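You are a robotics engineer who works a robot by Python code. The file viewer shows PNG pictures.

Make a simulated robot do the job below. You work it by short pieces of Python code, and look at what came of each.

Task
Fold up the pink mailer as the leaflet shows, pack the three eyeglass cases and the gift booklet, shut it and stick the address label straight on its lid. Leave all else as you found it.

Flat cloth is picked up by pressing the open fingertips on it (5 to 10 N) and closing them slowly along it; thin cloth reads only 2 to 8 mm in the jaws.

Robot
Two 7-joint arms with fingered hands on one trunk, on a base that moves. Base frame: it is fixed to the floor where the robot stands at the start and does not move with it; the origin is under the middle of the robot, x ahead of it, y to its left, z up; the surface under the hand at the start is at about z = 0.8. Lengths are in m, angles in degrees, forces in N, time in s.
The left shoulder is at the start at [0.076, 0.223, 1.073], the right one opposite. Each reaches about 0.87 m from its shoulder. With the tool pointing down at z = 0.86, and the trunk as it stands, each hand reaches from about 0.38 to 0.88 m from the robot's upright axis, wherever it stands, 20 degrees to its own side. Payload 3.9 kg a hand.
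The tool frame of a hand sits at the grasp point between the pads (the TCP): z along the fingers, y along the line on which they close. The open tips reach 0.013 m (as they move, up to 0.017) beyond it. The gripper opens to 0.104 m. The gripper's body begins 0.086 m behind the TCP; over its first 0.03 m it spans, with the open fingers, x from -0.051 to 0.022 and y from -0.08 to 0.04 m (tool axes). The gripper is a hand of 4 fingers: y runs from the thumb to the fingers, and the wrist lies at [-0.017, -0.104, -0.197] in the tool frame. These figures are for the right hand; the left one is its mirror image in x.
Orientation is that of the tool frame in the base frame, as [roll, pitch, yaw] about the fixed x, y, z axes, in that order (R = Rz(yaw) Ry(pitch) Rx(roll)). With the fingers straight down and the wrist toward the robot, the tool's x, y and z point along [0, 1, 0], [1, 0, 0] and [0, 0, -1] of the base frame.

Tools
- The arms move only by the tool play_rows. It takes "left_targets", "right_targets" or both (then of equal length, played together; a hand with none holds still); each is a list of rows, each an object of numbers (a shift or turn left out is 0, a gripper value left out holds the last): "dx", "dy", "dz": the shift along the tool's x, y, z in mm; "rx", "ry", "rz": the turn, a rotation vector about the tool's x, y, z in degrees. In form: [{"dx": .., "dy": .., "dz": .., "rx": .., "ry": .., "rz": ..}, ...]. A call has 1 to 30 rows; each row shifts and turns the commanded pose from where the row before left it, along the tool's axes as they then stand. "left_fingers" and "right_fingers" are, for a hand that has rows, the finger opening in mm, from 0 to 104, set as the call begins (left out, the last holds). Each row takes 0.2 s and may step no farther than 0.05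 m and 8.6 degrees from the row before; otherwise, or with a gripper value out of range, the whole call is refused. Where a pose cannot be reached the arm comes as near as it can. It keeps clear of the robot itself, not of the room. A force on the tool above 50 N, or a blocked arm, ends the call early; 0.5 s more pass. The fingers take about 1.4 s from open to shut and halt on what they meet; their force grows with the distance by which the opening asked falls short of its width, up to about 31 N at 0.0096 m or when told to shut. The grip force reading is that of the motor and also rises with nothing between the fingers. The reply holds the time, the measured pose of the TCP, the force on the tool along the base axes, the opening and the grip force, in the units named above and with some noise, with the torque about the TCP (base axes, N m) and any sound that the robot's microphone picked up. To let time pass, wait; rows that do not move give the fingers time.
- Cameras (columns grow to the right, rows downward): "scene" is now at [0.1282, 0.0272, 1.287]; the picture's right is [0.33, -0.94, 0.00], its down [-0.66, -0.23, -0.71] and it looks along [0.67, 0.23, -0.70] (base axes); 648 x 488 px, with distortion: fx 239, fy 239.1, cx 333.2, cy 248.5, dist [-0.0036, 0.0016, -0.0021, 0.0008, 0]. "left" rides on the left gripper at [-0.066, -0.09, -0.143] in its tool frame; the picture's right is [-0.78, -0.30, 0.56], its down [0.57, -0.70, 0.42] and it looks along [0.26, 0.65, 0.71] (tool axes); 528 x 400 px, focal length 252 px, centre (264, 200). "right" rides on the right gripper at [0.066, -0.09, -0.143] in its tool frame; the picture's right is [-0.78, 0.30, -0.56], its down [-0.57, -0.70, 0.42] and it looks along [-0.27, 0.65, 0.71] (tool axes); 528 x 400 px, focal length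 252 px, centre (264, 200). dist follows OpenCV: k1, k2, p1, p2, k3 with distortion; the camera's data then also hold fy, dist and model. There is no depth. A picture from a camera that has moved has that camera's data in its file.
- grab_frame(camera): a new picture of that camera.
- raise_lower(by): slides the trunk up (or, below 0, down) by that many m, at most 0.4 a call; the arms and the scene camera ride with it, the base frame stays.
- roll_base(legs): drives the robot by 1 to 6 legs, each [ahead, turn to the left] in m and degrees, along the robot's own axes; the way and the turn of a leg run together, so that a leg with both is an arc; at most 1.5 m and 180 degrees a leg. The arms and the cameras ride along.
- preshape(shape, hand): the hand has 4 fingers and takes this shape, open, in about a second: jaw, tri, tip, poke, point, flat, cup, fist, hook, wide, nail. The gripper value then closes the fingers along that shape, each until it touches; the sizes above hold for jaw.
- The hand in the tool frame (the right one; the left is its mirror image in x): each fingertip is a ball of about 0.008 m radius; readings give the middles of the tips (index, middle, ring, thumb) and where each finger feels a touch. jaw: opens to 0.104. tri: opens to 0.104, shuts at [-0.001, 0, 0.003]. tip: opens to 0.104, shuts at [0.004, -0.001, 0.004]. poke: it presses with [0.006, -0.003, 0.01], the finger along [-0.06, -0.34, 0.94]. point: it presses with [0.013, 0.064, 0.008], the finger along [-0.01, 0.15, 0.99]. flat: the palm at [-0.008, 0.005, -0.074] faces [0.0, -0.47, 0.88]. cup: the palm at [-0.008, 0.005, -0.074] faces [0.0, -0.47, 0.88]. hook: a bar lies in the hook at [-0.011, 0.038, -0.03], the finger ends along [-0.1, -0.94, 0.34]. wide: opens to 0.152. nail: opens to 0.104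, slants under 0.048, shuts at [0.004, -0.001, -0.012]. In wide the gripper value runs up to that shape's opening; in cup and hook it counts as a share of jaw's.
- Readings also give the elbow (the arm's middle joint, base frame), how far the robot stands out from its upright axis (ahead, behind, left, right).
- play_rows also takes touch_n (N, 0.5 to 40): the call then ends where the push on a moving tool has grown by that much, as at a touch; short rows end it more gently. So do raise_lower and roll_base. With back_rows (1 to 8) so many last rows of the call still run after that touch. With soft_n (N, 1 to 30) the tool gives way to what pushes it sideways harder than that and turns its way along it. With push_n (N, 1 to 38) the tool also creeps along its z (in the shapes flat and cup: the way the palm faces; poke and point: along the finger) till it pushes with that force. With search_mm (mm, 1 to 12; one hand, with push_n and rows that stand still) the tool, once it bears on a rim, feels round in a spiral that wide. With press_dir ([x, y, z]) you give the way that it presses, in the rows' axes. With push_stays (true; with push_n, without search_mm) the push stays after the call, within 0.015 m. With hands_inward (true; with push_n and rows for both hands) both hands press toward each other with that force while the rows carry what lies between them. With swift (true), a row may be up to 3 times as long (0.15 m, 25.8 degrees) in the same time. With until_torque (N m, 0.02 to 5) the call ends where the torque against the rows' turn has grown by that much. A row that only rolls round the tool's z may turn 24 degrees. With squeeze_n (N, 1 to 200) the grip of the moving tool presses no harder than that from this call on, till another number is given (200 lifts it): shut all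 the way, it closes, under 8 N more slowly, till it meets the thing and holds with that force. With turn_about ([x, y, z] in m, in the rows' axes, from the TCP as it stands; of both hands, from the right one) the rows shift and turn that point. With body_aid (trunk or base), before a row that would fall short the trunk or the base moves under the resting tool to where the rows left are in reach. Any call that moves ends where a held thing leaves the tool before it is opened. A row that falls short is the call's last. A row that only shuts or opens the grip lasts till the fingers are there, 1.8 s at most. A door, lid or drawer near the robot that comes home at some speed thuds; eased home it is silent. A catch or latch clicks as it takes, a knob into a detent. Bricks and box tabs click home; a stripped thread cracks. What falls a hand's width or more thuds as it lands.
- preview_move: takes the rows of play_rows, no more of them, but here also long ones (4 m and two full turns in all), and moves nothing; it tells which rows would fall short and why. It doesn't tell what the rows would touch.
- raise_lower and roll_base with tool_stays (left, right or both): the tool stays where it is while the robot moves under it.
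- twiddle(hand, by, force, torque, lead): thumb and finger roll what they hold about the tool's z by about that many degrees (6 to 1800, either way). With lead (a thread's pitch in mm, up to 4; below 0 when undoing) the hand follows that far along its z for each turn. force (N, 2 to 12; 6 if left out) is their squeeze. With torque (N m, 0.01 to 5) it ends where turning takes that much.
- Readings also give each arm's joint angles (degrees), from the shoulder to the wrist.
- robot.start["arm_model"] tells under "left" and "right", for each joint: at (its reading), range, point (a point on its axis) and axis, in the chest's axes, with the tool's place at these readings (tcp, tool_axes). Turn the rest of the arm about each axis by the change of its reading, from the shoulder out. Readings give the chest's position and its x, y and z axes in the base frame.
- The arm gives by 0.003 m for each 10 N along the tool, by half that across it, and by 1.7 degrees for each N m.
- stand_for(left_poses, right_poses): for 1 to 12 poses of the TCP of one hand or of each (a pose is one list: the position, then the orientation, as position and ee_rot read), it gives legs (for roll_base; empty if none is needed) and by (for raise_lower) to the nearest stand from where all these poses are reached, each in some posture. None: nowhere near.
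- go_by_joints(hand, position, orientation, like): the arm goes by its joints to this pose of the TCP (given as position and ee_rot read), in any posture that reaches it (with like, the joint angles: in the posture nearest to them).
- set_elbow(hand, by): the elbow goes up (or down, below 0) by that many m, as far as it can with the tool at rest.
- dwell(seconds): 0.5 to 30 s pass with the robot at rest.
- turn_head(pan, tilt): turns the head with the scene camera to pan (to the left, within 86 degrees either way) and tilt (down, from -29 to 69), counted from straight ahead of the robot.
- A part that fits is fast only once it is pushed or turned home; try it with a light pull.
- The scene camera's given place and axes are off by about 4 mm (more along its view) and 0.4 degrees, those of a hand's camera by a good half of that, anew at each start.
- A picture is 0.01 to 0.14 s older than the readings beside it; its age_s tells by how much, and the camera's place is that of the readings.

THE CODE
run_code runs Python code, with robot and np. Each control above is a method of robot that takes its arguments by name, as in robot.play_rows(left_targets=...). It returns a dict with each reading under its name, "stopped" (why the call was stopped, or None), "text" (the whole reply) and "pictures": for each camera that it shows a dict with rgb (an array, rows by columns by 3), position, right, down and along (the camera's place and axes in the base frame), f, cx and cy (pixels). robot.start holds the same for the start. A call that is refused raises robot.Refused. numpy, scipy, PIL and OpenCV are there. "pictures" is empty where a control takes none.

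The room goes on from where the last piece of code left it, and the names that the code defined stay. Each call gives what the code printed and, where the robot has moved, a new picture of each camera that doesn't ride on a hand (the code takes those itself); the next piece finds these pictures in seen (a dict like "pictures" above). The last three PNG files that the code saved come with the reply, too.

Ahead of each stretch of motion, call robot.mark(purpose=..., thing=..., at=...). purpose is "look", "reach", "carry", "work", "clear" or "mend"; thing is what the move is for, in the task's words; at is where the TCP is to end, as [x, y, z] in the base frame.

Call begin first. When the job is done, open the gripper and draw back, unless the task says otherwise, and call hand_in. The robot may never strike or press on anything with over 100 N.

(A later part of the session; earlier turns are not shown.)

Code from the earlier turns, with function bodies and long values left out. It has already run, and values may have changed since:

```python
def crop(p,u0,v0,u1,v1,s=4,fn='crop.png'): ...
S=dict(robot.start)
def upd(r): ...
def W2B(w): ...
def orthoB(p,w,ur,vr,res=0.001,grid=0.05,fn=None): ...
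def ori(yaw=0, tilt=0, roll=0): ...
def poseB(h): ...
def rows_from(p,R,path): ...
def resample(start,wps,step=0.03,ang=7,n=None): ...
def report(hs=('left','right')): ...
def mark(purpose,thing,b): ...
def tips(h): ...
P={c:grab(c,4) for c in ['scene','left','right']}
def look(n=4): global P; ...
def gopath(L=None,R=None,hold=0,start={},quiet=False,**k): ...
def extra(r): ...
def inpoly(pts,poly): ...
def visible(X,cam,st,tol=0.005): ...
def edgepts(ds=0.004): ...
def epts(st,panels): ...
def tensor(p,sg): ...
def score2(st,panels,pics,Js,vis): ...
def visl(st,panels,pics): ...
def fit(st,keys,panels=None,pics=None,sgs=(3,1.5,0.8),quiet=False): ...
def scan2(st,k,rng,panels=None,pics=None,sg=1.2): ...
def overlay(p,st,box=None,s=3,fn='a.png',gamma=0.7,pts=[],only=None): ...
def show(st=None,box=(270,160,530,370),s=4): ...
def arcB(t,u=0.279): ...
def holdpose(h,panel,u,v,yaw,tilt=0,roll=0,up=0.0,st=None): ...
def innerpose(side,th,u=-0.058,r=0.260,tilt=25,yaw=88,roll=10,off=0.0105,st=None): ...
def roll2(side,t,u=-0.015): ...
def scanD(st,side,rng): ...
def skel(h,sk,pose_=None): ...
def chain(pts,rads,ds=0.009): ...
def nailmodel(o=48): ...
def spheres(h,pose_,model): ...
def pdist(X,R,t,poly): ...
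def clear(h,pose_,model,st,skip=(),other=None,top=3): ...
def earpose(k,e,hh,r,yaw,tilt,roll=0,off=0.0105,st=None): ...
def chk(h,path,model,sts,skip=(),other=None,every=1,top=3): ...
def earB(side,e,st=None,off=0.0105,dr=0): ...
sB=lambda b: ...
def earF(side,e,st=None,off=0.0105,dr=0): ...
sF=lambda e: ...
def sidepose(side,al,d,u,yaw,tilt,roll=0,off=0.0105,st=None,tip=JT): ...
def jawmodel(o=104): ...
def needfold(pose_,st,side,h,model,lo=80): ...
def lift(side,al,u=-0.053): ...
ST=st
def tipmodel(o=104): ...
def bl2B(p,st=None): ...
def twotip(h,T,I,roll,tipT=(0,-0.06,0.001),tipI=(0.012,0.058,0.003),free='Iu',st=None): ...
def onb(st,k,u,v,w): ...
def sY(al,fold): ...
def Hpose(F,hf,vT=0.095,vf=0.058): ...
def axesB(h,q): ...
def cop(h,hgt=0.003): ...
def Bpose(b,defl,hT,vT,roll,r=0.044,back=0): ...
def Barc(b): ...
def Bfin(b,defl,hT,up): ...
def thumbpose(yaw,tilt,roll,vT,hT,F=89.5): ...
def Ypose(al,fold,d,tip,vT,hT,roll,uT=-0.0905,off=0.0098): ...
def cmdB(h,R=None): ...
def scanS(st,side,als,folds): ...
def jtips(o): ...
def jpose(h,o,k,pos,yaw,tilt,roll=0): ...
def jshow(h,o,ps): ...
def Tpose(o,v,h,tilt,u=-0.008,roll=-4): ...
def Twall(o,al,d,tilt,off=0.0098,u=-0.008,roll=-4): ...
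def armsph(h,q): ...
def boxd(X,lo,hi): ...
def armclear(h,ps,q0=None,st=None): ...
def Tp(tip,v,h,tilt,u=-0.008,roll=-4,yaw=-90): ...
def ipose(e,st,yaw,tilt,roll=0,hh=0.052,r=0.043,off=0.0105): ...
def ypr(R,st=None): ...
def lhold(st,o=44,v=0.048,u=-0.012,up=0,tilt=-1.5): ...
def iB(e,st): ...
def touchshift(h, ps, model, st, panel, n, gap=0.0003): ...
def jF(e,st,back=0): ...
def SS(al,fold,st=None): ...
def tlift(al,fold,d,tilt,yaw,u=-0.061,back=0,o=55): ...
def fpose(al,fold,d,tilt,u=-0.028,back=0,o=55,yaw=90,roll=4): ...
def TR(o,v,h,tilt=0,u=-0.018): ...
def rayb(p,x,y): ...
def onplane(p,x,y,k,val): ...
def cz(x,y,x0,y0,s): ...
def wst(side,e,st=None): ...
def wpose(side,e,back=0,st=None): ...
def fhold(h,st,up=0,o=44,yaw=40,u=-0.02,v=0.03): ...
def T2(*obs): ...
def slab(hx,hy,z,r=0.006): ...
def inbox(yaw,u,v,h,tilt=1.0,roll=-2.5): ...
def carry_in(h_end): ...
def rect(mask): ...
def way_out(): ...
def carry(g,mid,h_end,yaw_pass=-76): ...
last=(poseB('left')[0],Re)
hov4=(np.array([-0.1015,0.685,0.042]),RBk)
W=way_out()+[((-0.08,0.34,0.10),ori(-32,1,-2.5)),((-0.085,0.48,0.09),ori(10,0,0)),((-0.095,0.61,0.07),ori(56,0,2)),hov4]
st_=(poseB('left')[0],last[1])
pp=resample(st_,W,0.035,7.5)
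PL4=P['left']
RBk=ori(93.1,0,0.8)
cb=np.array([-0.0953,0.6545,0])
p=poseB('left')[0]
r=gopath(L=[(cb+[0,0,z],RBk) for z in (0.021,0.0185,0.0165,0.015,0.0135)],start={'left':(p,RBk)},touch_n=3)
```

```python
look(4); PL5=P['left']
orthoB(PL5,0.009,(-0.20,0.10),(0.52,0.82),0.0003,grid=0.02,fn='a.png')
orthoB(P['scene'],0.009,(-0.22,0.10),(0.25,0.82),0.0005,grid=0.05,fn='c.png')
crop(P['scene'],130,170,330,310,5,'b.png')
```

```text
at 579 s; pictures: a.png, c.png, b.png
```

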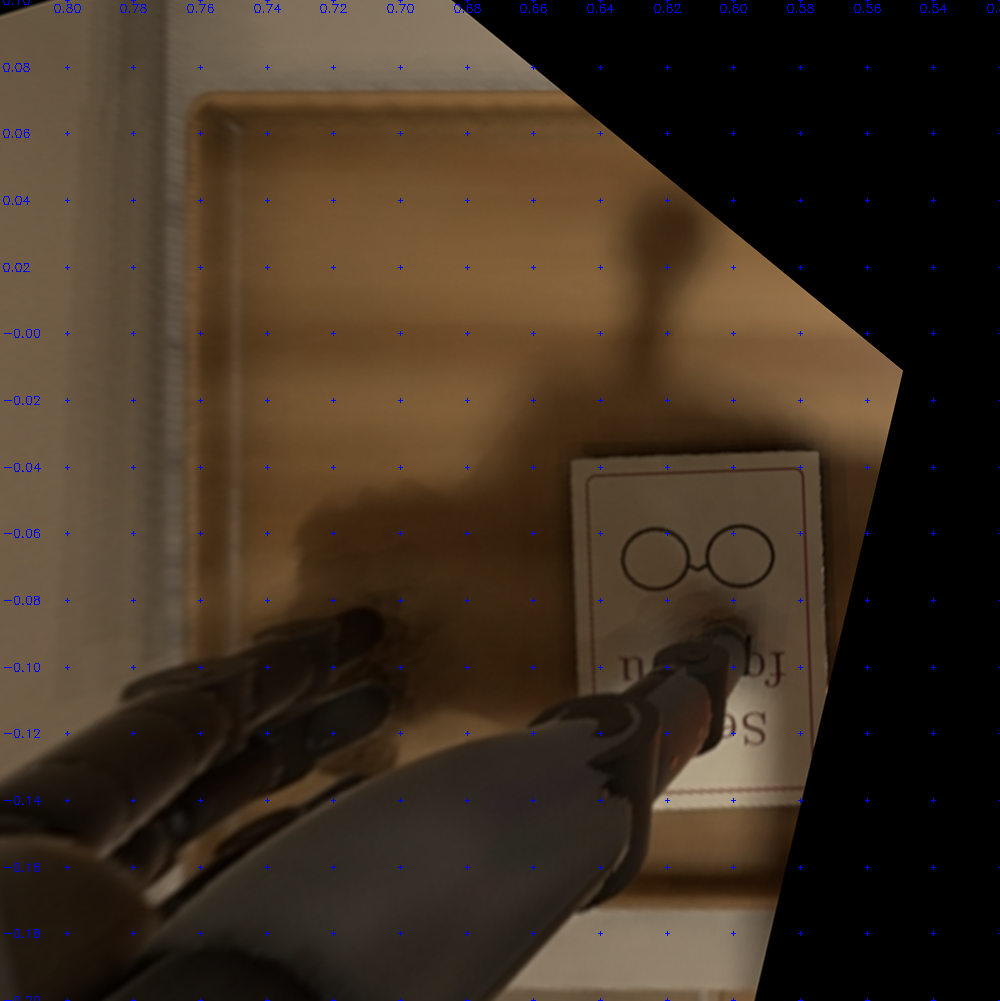

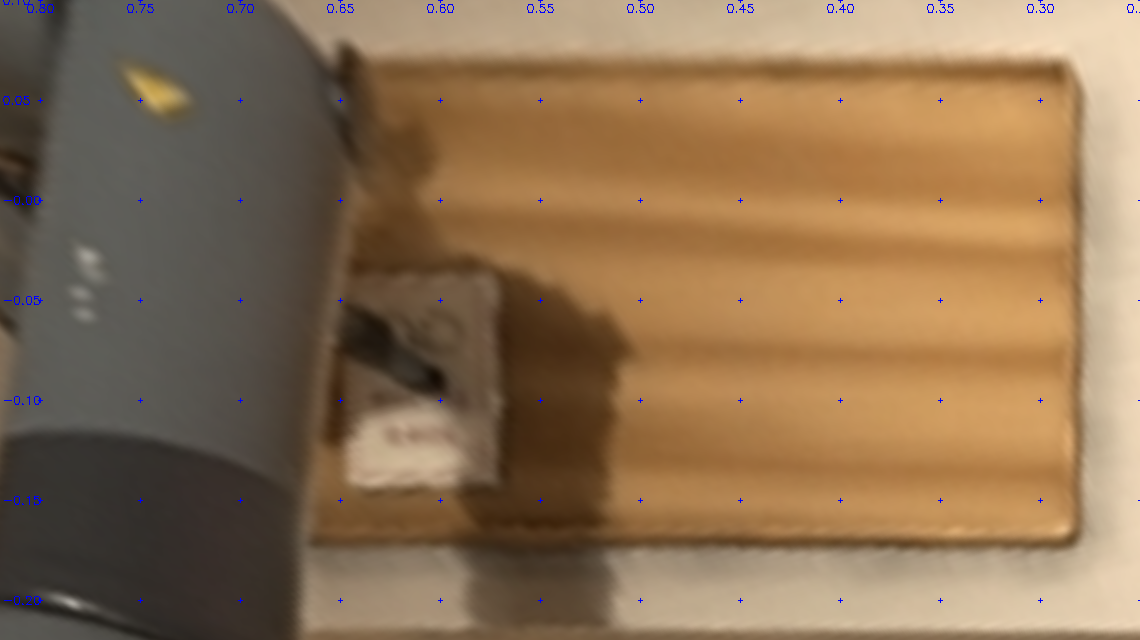

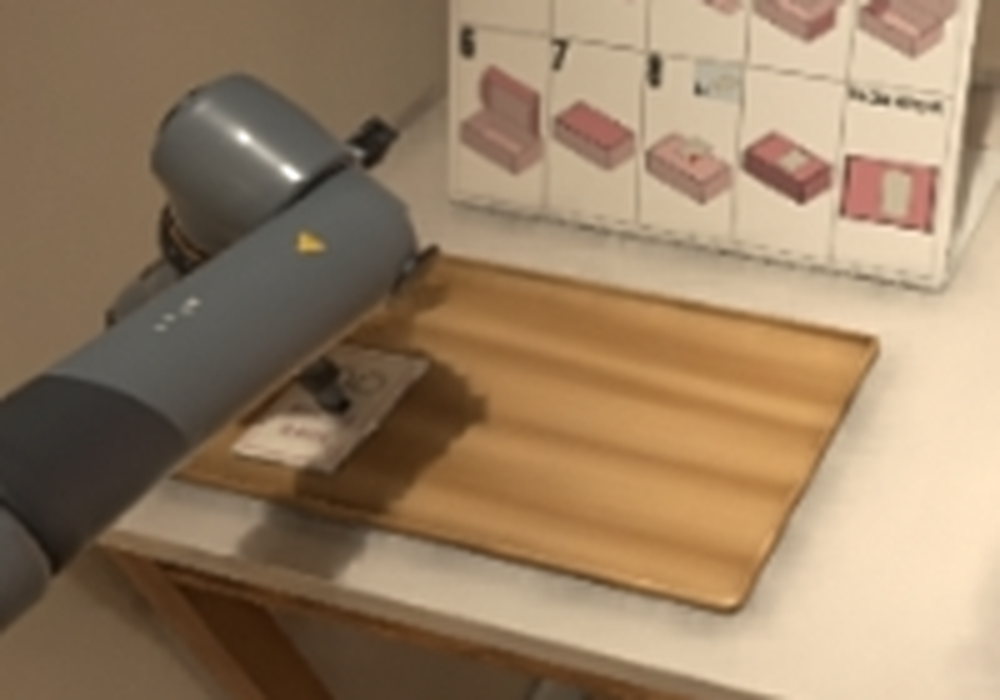

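```python
def findbook(pic,guess):
    im=orthoB(pic,0.009,(-0.16,0.04),(0.40,0.72),0.0004,grid=None)
    return im
RBk2=ori(92.4,0,0.8); cb=np.array([-0.089,0.6095,0])
mark('mend','gift booklet',cb+[0,0,0.017])
p=poseB('left')[0]
r=gopath(L=[(p+[0,-0.002,0.005],RBk),(np.r_[(p+cb)[:2]/2,0.027],RBk2),(cb+[0,0.004,0.026],RBk2),(cb+[0,0,0.023],RBk2)],start={'left':(p,RBk)})
print(np.round(tips('left'),4))
look(2); crop(P['left'],0,0,528,400,2,'b.png')
orthoB(P['left'],0.009,(-0.18,0.0),(0.50,0.70),0.00025,grid=0.02,fn='a.png')
```

```text
left B [-0.0904  0.6087  0.0207] z [-0.02  0.   -1.  ] F [ 0.1 -0.2 -0.3] w 0.0884 gf 0.0 q [16, 62, -17, 78, 27, -92, 99]
[[-0.0808  0.6604  0.017 ]
 [-0.1031  0.6593  0.0172]
 [-0.126   0.6589  0.0209]
 [-0.0888  0.5554  0.0172]]
at 580 s; pictures: scene, b.png, a.png
```

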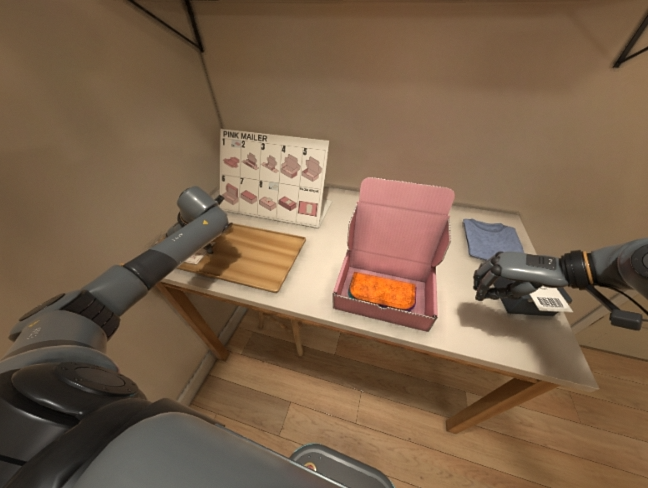

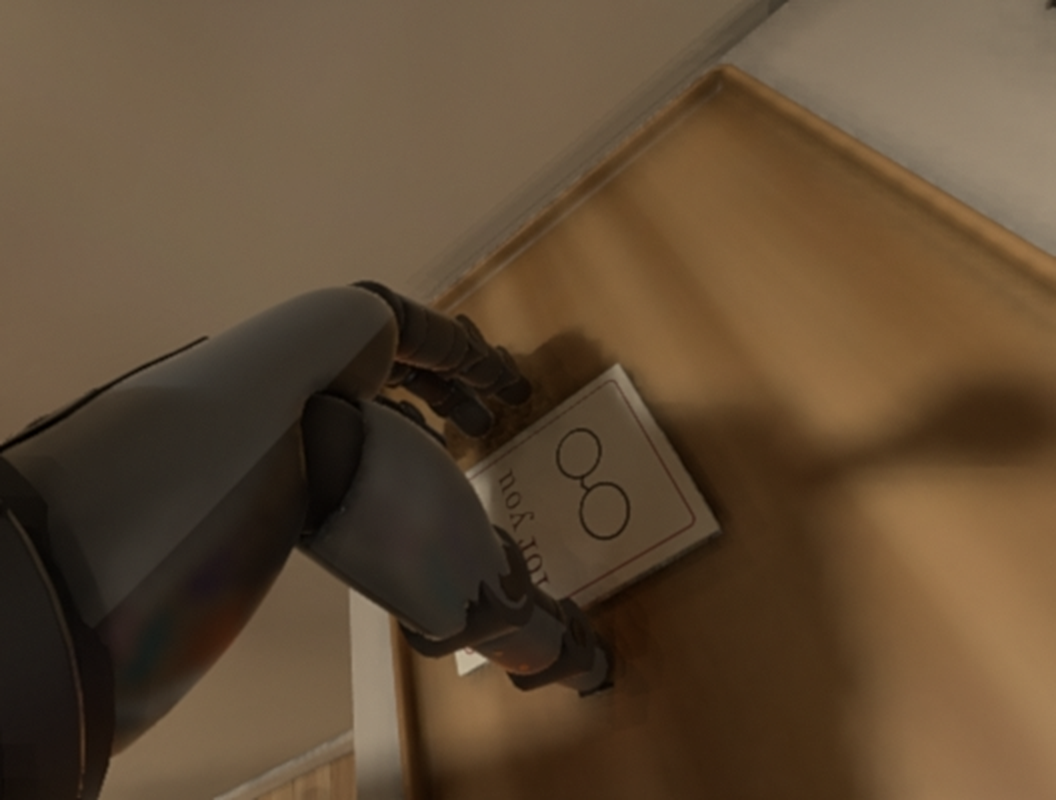

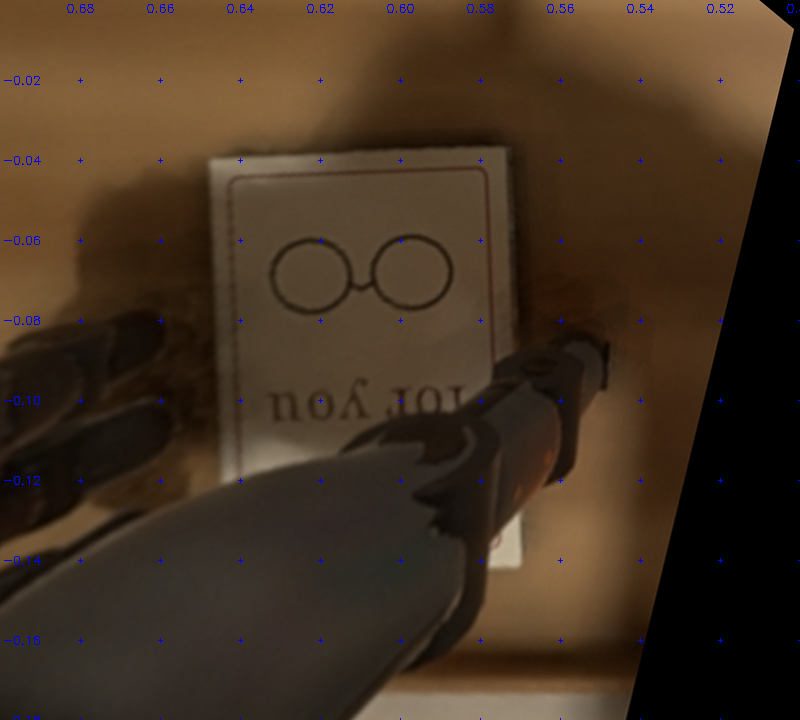

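```python
mark('reach','gift booklet',cb+[0,0,0.016])
r=upd(robot.play_rows(left_targets=[dict(dz=2),dict(dz=1.5),{},{}],push_n=3)); extra(r); report(['left'])
print(np.round(tips('left'),4))
r=upd(robot.play_rows(left_targets=[{}]*5,left_fingers=58,squeeze_n=10,push_n=3)); extra(r); report(['left'])
print(np.round(tips('left'),4))
look(2); crop(P['left'],0,0,528,400,2,'b.png')
```

```text
> left_mean force: [-0.11, -0.21, 2.9]
  > left_touch: [-, [0.0073, 0.053, 0.0123], -, -]
  > right_mean force: [0.13, 0.51, 0.2]
left B [-0.0895  0.6081  0.0179] z [-0.02  0.   -1.  ] F [-0.3 -0.5  2.6] w 0.0877 gf 0.1 q [16, 61, -18, 78, 27, -91, 99]
[[-0.0802  0.6598  0.0143]
 [-0.1025  0.6587  0.0146]
 [-0.1254  0.6581  0.0183]
 [-0.0876  0.5548  0.0142]]
  > left_mean force: [-0.37, 0.76, 3.21]
  > left_touch: [[-0.0106, 0.0359, 0.0073], [0.0093, 0.0389, 0.0109], [0.0377, 0.0367, 0.0092], [-0.0005, -0.0374, 0.007]]
  > right_mean force: [0.04, -0.23, 0.12]
left B [-0.0892  0.6081  0.0179] z [-0.02  0.   -1.  ] F [-1.  -0.1  3.6] w 0.0655 gf 5.0 q [16, 61, -17, 78, 27, -91, 99]
[[-0.0811  0.6489  0.014 ]
 [-0.1021  0.6502  0.0142]
 [-0.1248  0.6438  0.019 ]
 [-0.0875  0.566   0.0157]]
at 582 s; pictures: scene, b.png
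```

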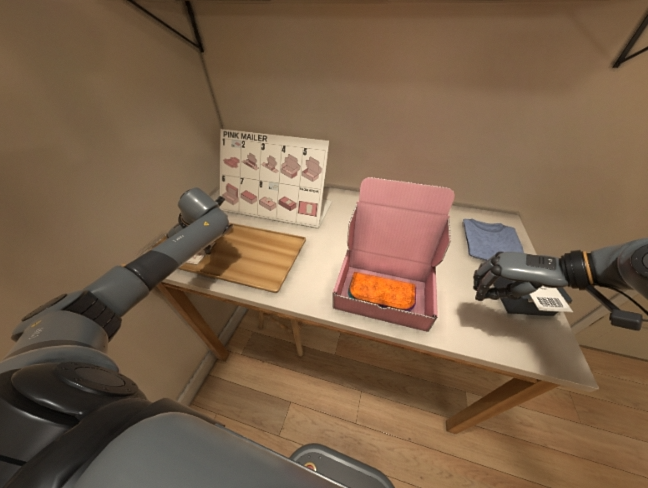

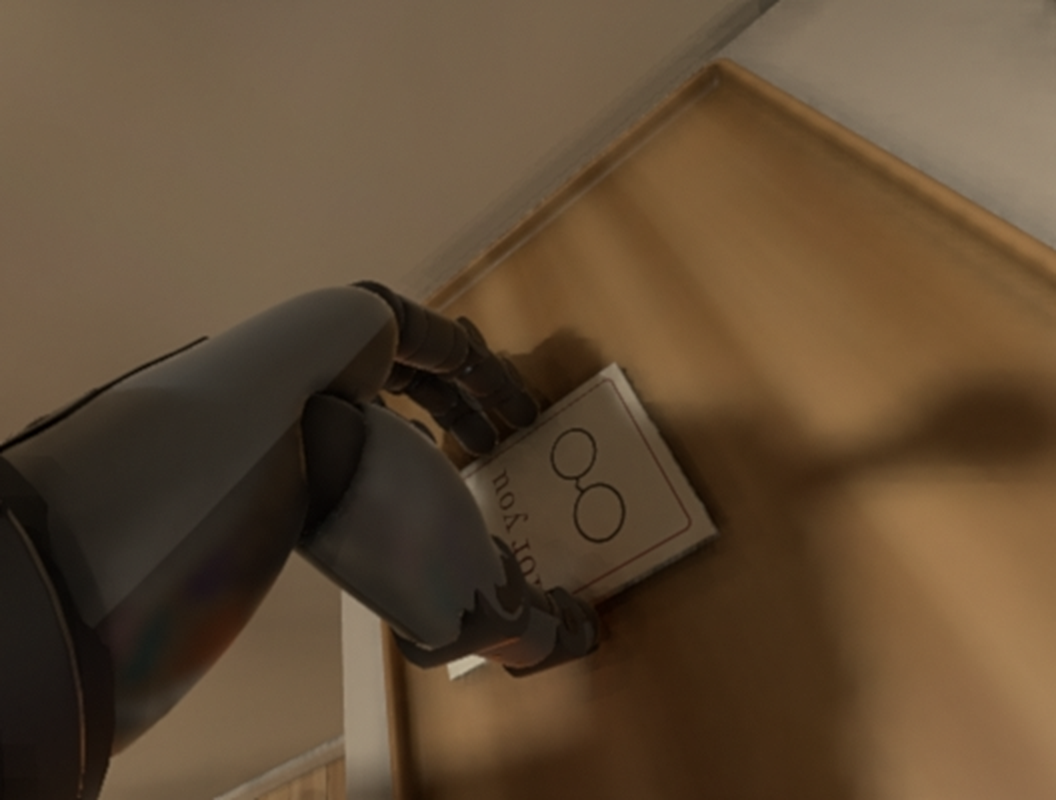

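```python
p=poseB('left')[0]
mark('carry','gift booklet',inbox(0,0,0,0.042)[0])
r=gopath(L=[(p+[0,0,z],RBk2) for z in (0.003,0.007,0.013,0.021)],start={'left':(p,RBk2)})
print(S['left_fingertips'])
look(2); crop(P['left'],0,0,528,400,2,'b.png'); crop(P['scene'],130,170,330,310,5,'a.png')
```

```text
STOPPED stopped in row 4 (left hand): the held thing left the tool; the commanded pose is now the measured one
  > stopped in row 4 (left hand): the held thing left the tool; the commanded pose is now the measured one
left B [-0.0901  0.6091  0.0245] z [-0.02 -0.   -1.  ] F [ 0.3  0.  -0.5] w 0.0566 gf 0.0 q [16, 62, -17, 78, 27, -92, 99]
[[-0.01, 0.0363, 0.0043], [0.0106, 0.0362, 0.0038], [0.034, 0.0372, -0.0004], [-0.0001, -0.0368, 0.0031]]
at 583 s; pictures: scene, b.png, a.png
```

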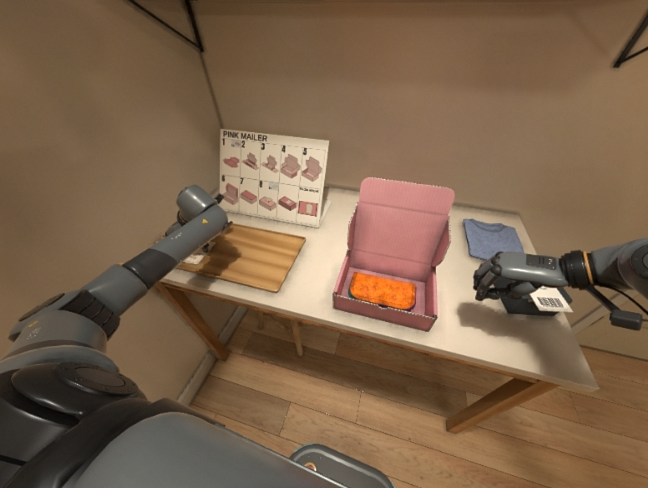

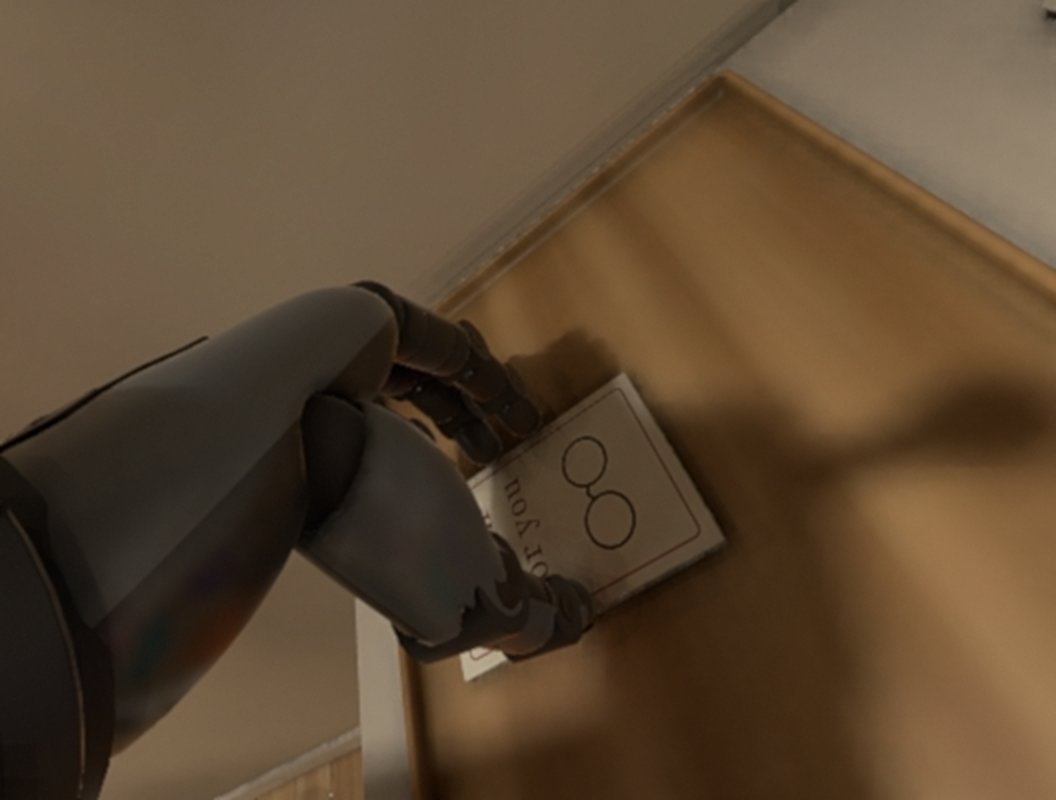

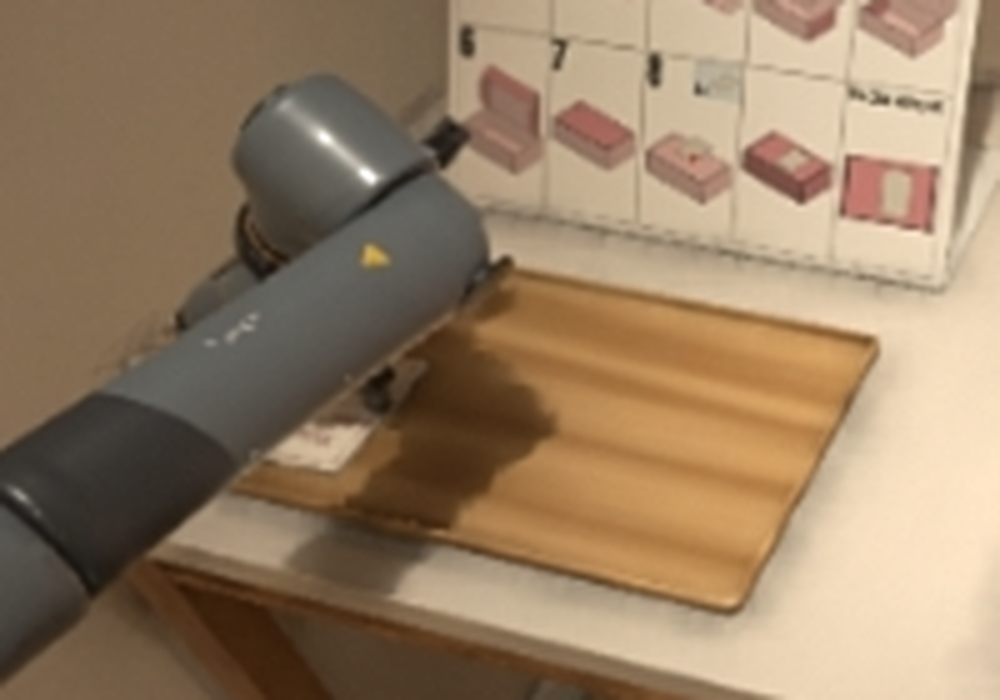

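```python
p=poseB('left')[0]; RBk3=ori(99.2,0.5,0)
mark('mend','gift booklet',(-0.094,0.608,0.017))
r=gopath(L=[(p+[-0.002,0,0.005],ori(96,0.3,0.4)),(p+[-0.004,-0.001,0.009],RBk3)],start={'left':(p,RBk2)},left_fingers=80,quiet=True)
r=upd(robot.preshape(shape='tip',hand='left')); report(['left']); print(S['left_fingertips'])
look(3); crop(P['left'],0,0,528,400,2,'b.png')
orthoB(P['left'],0.0095,(-0.16,-0.02),(0.54,0.68),0.00016,grid=0.02,fn='a.png')
```

```text
left B [-0.0932  0.6073  0.0342] z [-0.01  0.01 -1.  ] F [ 0.8 -0.3 -0.2] w 0.0914 gf 0.0 q [18, 61, -16, 78, 26, -97, 104]
[[-0.0125, 0.0584, 0.0038], [0.0111, -0.0031, -0.041], [0.03, -0.0071, -0.0505], [0.0, -0.0598, 0.0011]]
at 585 s; pictures: scene, b.png, a.png
```

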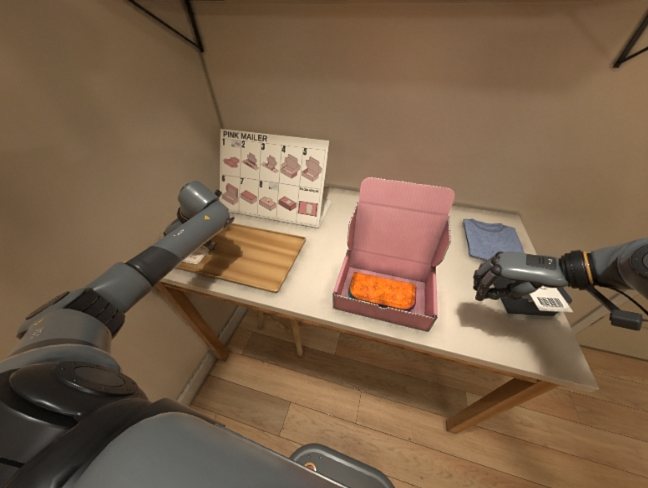

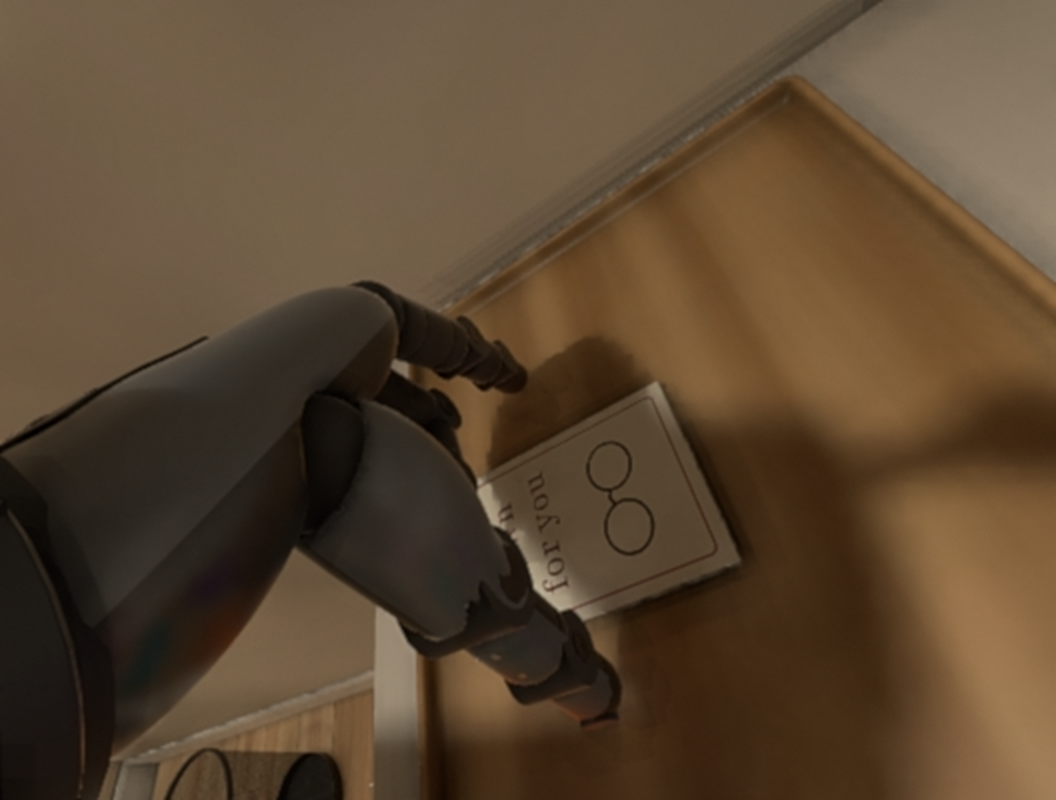

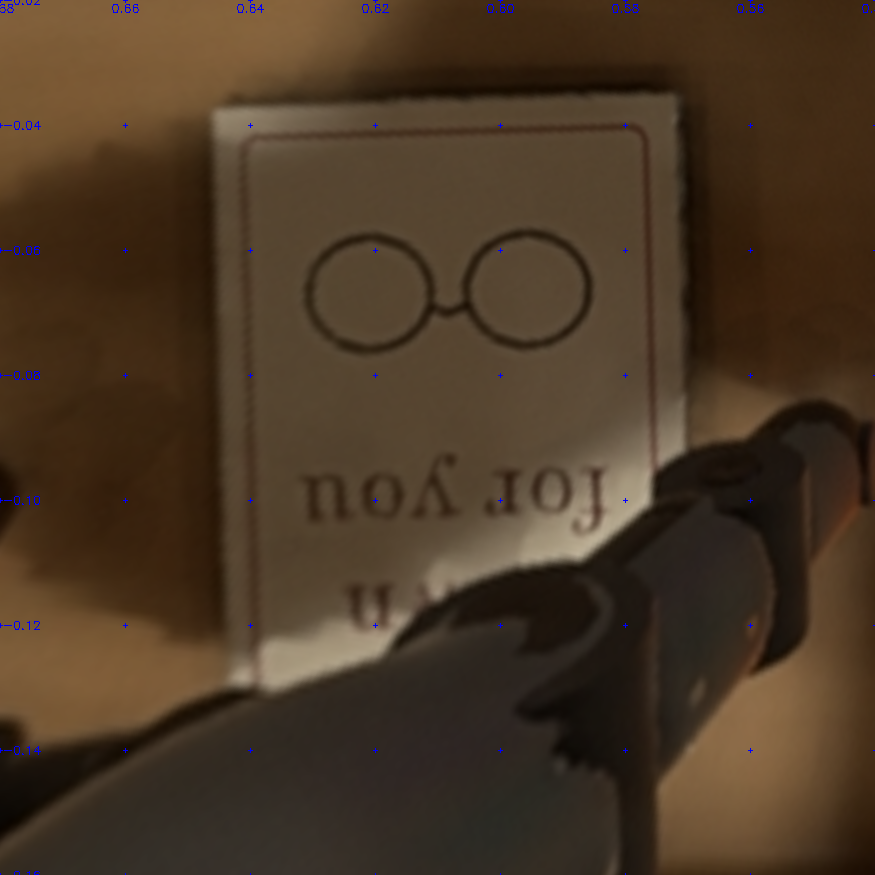

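```python
p=poseB('left')[0]; RBk4=ori(98.7,0.5,0); t4=np.array([-0.094,0.607,0.0])
r=gopath(L=[(t4+[0,0,z],RBk4) for z in (0.031,0.027,0.024,0.0215,0.0205)],start={'left':(p,RBk3)},left_fingers=81,squeeze_n=9,hold=1)
print(S['left_fingertips']); print(np.round(tips('left'),4))
look(2); crop(P['left'],150,130,400,380,4,'b.png')
```

```text
left B [-0.0954  0.6063  0.0196] z [-0.01  0.01 -1.  ] F [-0.4 -0.1 -0.5] w 0.0838 gf 0.0 q [17, 60, -16, 77, 26, -96, 104]
[[-0.0112, 0.0471, 0.0047], [0.0108, -0.0026, -0.0459], [0.0296, -0.0073, -0.0545], [0.0005, -0.0494, 0.0025]]
[[-0.0916  0.6546  0.0152]
 [-0.1052  0.6017  0.0655]
 [-0.123   0.5941  0.0742]
 [-0.0882  0.5574  0.0167]]
at 587 s; pictures: scene, b.png
```

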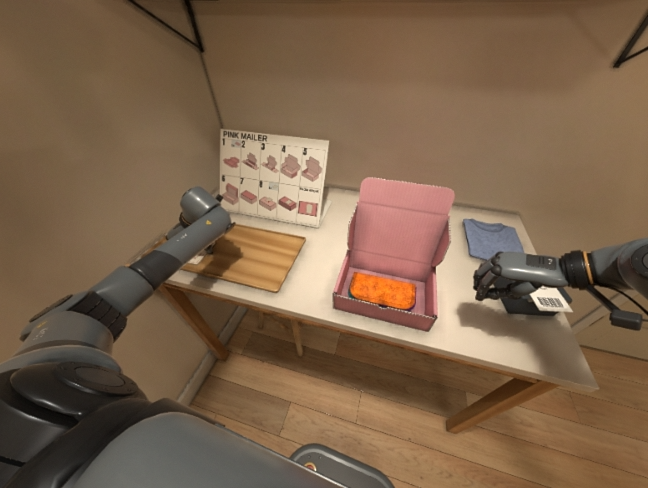

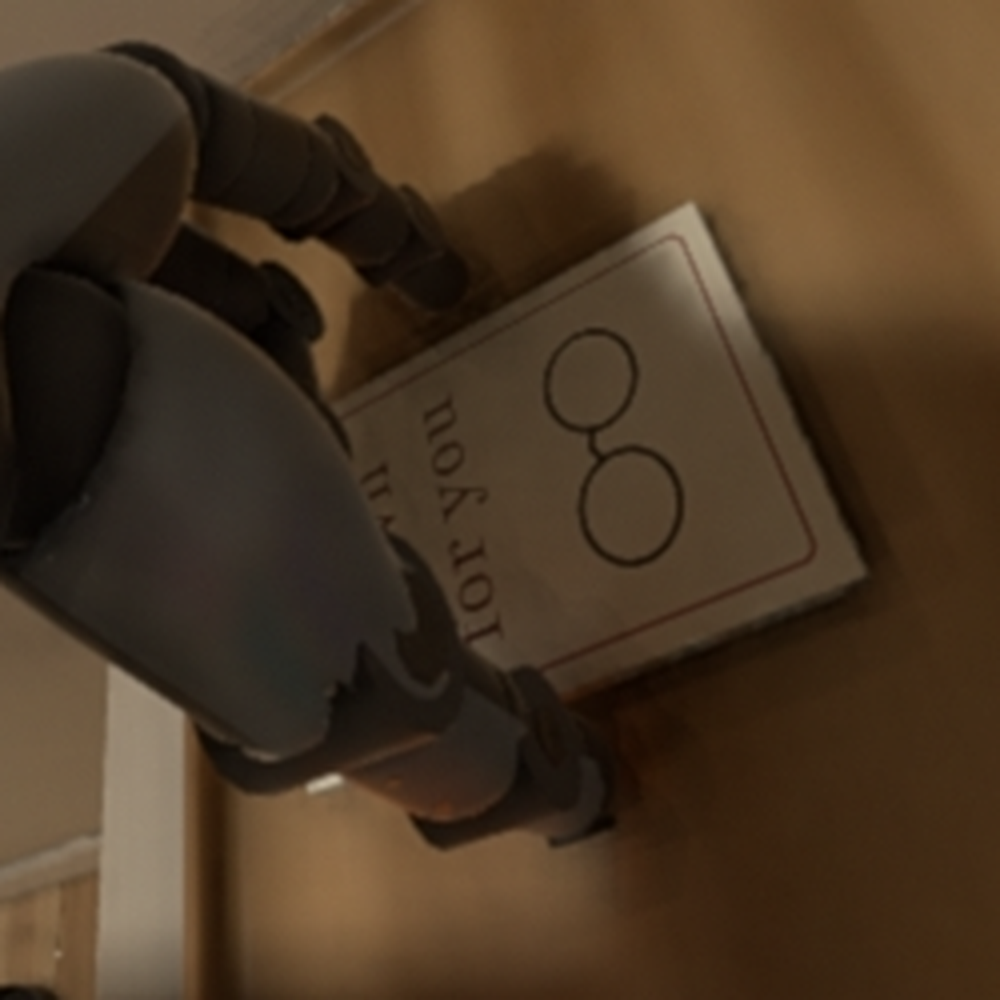

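```python
p=poseB('left')[0]; RBk5=ori(98.7,1.7,0)
rows=rows_from(p,RBk4,[(p+[0.001,0.0008,-0.002],RBk5),(p+[0.001,0.0008,-0.0035],RBk5)])
r=upd(robot.play_rows(left_targets=rows+[{}]*3,push_n=7)); extra(r); report(['left'])
print(S['left_fingertips'][::3],np.round(tips('left')[::3],4))
r=upd(robot.play_rows(left_targets=[{}]*4,left_fingers=66,squeeze_n=8,push_n=7)); extra(r); report(['left'])
print(S['left_fingertips'][::3],np.round(tips('left')[::3],4))
look(2); crop(P['left'],150,130,400,380,4,'b.png')
```

```text
> left_mean force: [-0.83, 0.83, 8.25]
  > left_touch: [-, -, -, [-0.0027, -0.0566, 0.0112]]
  > right_mean force: [-0.21, 0.01, 0.2]
left B [-0.0942  0.6074  0.0168] z [ 0.    0.02 -1.  ] F [-2.3 -0.4  6.8] w 0.0808 gf 0.1 q [17, 59, -17, 77, 25, -95, 104]
[[-0.0112, 0.0471, 0.0047], [0.0016, -0.0495, 0.0021]] [[-0.0901  0.6558  0.0131]
 [-0.0883  0.5583  0.0137]]
  > left_mean force: [0.48, -2.54, 7.22]
  > left_touch: [[-0.0103, 0.0318, 0.0078], -, -, [-0.0017, -0.0495, 0.0099]]
  > right_mean force: [-0.03, 0.03, -0.06]
left B [-0.0932  0.6063  0.0177] z [ 0.    0.02 -1.  ] F [ 1.3 -1.7  7. ] w 0.0694 gf 4.8 q [17, 59, -17, 77, 25, -95, 105]
[[-0.01, 0.0373, 0.0052], [0.0014, -0.0477, 0.0034]] [[-0.0889  0.6448  0.0134]
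 [-0.0874  0.559   0.0132]]
at 590 s; pictures: scene, b.png
```

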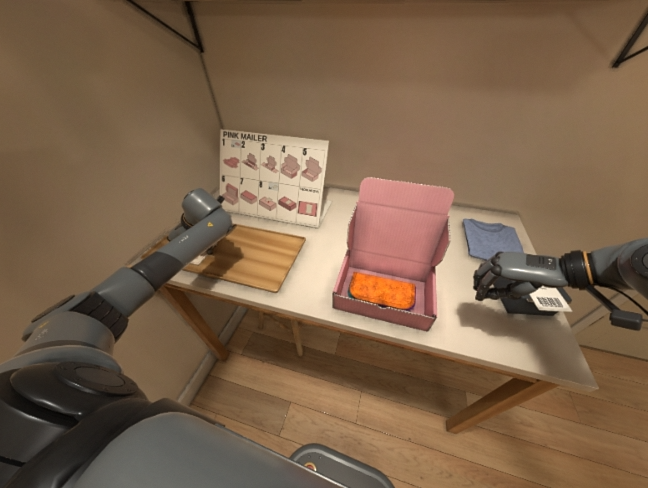

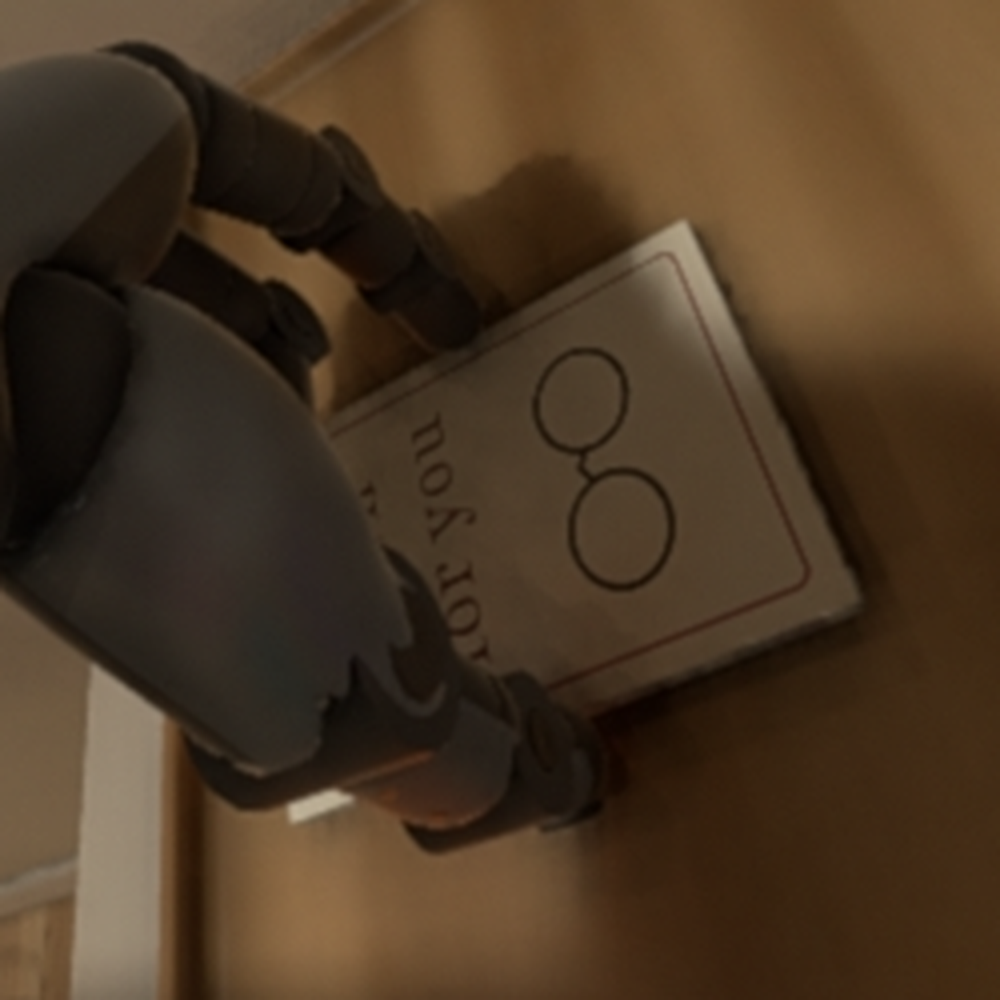

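```python
p0=poseB('left')[0]
mark('carry','gift booklet',inbox(0,0,0,0.042)[0])
r=upd(robot.play_rows(left_targets=[dict(dz=-2),dict(dz=-2),dict(dz=-2.5),dict(dz=-3),dict(dz=-4),dict(dz=-5)],squeeze_n=3.5)); print(r['stopped']); extra(r); report(['left'])
print(S['left_fingertips'][::3],np.round(tips('left')[::3],4))
look(2); crop(P['left'],150,130,400,380,4,'b.png')
```

```text
stopped in row 6 (left hand): the held thing left the tool; the commanded pose is now the measured one
  > stopped in row 6 (left hand): the held thing left the tool; the commanded pose is now the measured one
left B [-0.0955  0.6082  0.0264] z [-0.    0.03 -1.  ] F [-0.8 -0.6  0. ] w 0.0694 gf 0.0 q [17, 60, -16, 78, 24, -96, 104]
[[-0.0095, 0.0404, 0.0048], [0.0002, -0.0416, 0.0032]] [[-0.0923  0.6497  0.0229]
 [-0.0894  0.5672  0.0219]]
at 592 s; pictures: scene, b.png
```

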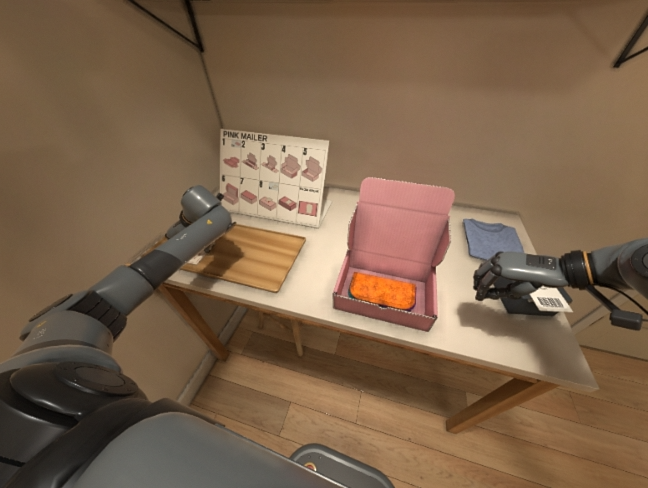

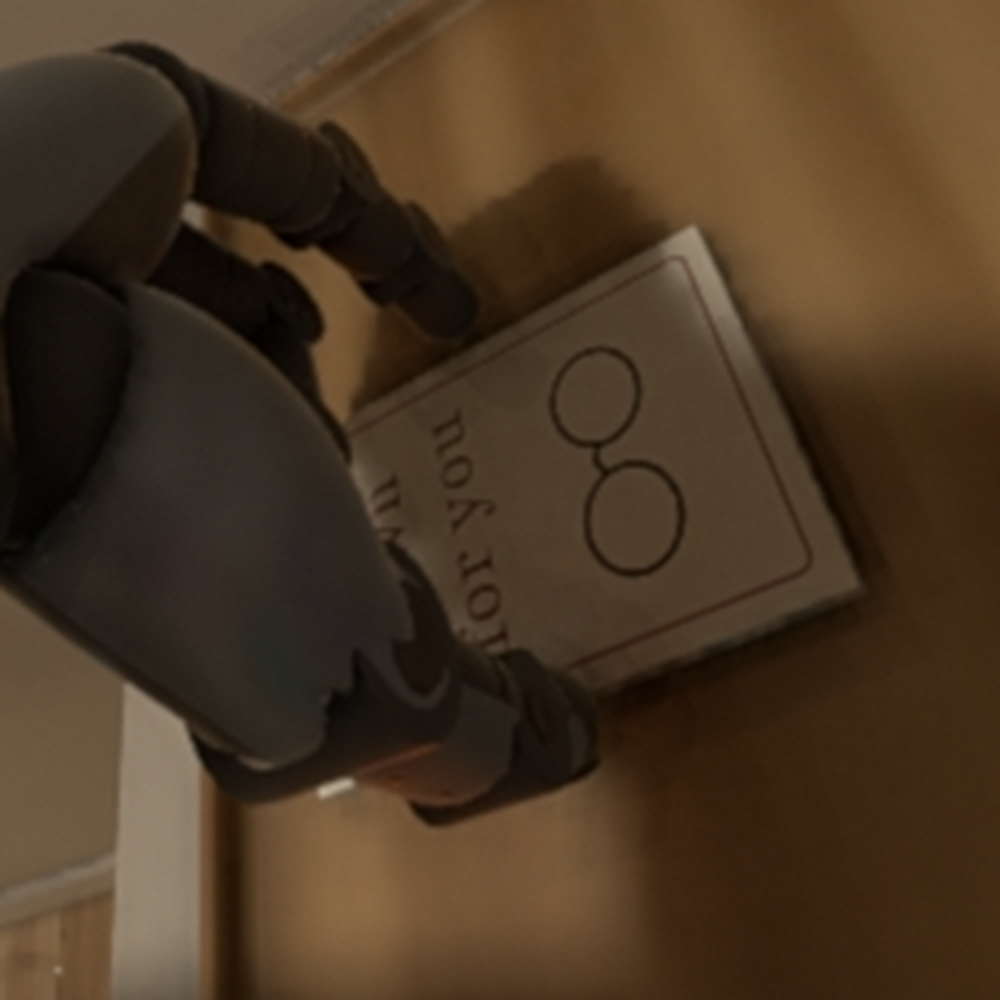

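```python
mark('mend','gift booklet',(-0.094,0.606,0.012))
r=upd(robot.preshape(shape='nail',hand='left')); print(S['left_fingertips'][::3])
r=upd(robot.play_rows(left_targets=[{}],left_fingers=72,squeeze_n=6)); report(['left'])
print(S['left_fingertips'],np.round(tips('left')[::3],4))
look(4); crop(P['left'],150,130,400,380,4,'b.png')
orthoB(P['left'],0.0092,(-0.16,-0.02),(0.54,0.68),0.00016,grid=0.02,fn='a.png')
```

```text
[[-0.0126, 0.0567, 0.0024], [0.0004, -0.059, 0.0018]]
left B [-0.0957  0.608   0.0264] z [-0.    0.03 -1.  ] F [-0.2 -0.1  0.3] w 0.0719 gf 0.1 q [17, 60, -16, 78, 24, -96, 104]
[[-0.0115, 0.0411, 0.0039], [0.0108, -0.0027, -0.0461], [0.0302, -0.0072, -0.0544], [0.0002, -0.0428, 0.0032]] [[-0.0906  0.6505  0.0238]
 [-0.0893  0.5658  0.0219]]
at 594 s; pictures: scene, b.png, a.png
```

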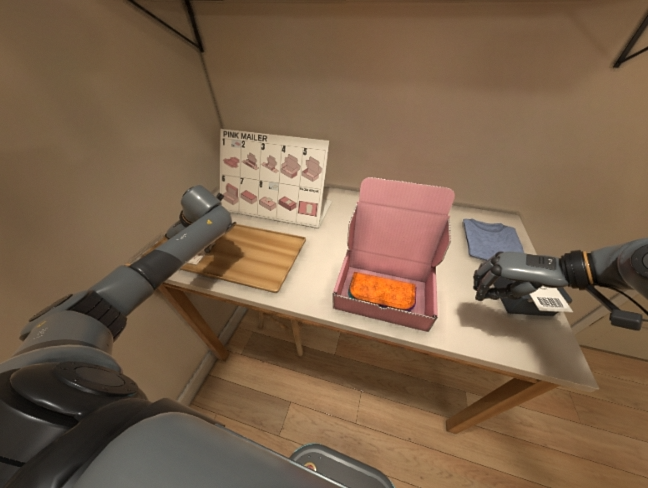

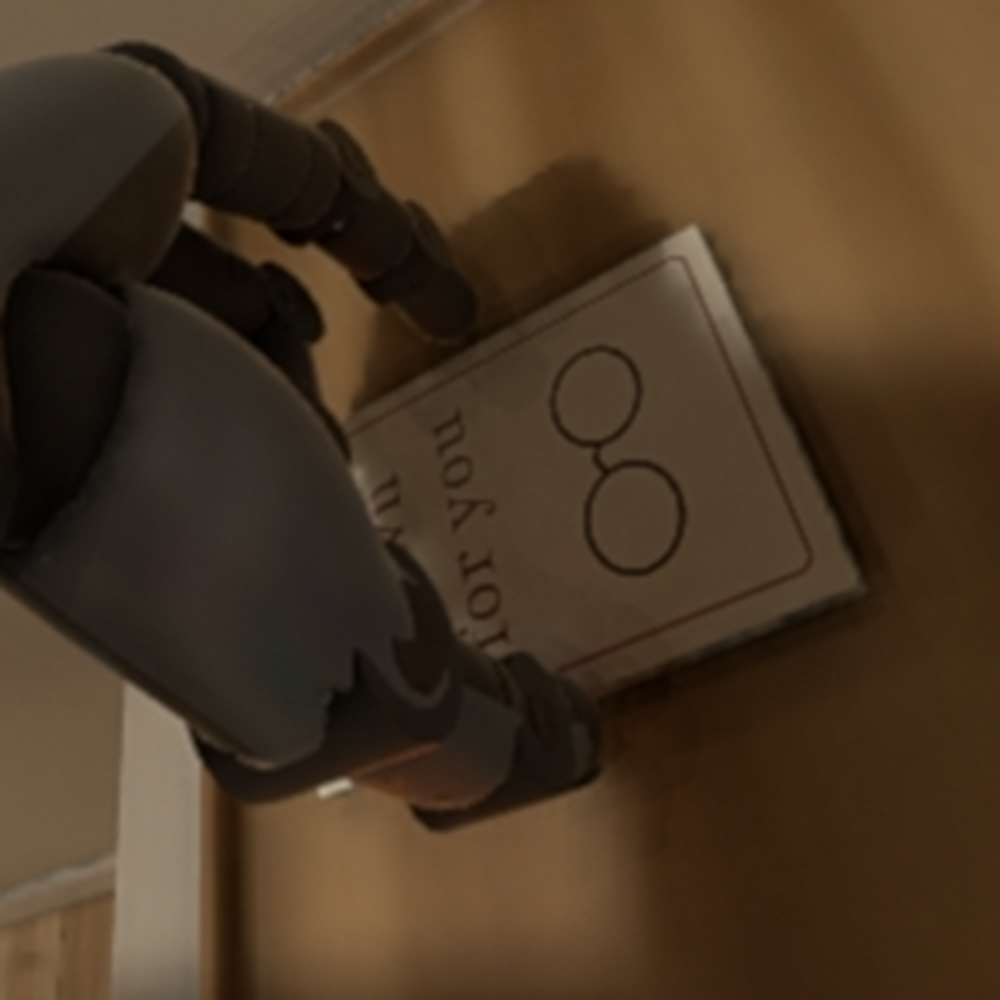

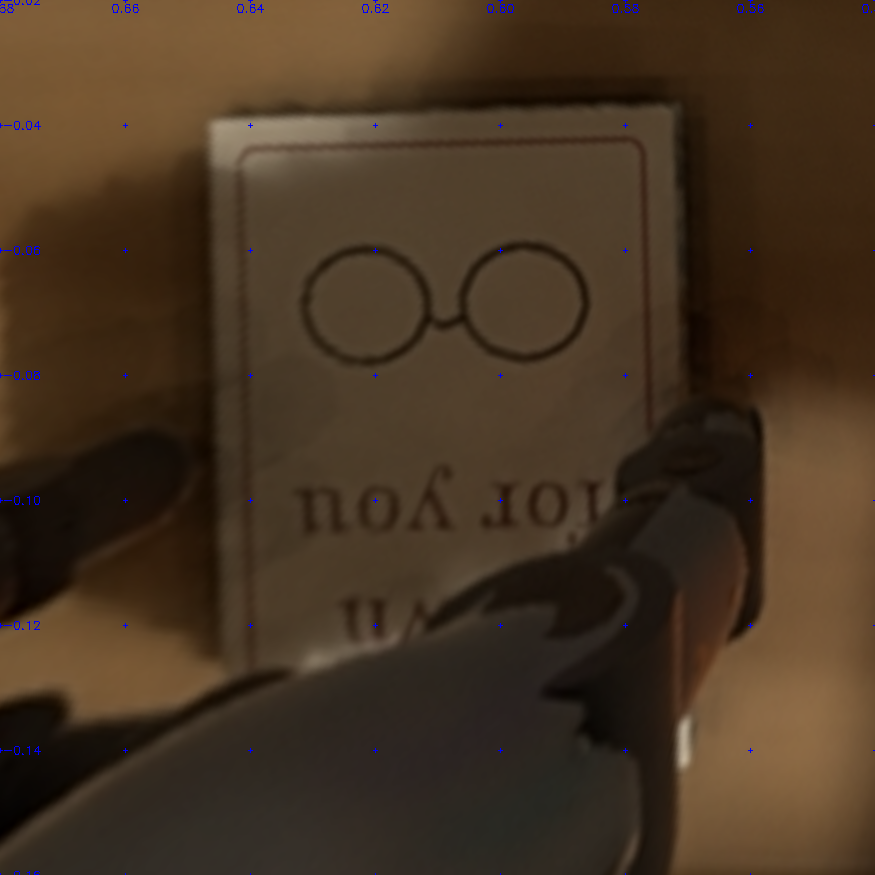

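```python
PN72=P['left']
r=upd(robot.play_rows(left_targets=[{}],left_fingers=57)); report(['left'])
print(S['left_fingertips'],np.round(tips('left')[::3],4))
look(4); crop(P['left'],150,130,400,380,4,'b.png'); crop(P['scene'],150,220,260,290,8,'a.png')
```

```text
left B [-0.0957  0.608   0.0264] z [-0.    0.03 -1.  ] F [-0.7 -0.  -0.7] w 0.0586 gf 0.1 q [17, 60, -16, 78, 24, -96, 104]
[[-0.01, 0.0318, -0.0043], [0.011, -0.0034, -0.0478], [0.0299, -0.0074, -0.056], [-0.0016, -0.0352, -0.005]] [[-0.0906  0.6408  0.0317]
 [-0.0887  0.5733  0.0303]]
at 596 s; pictures: scene, b.png, a.png
```

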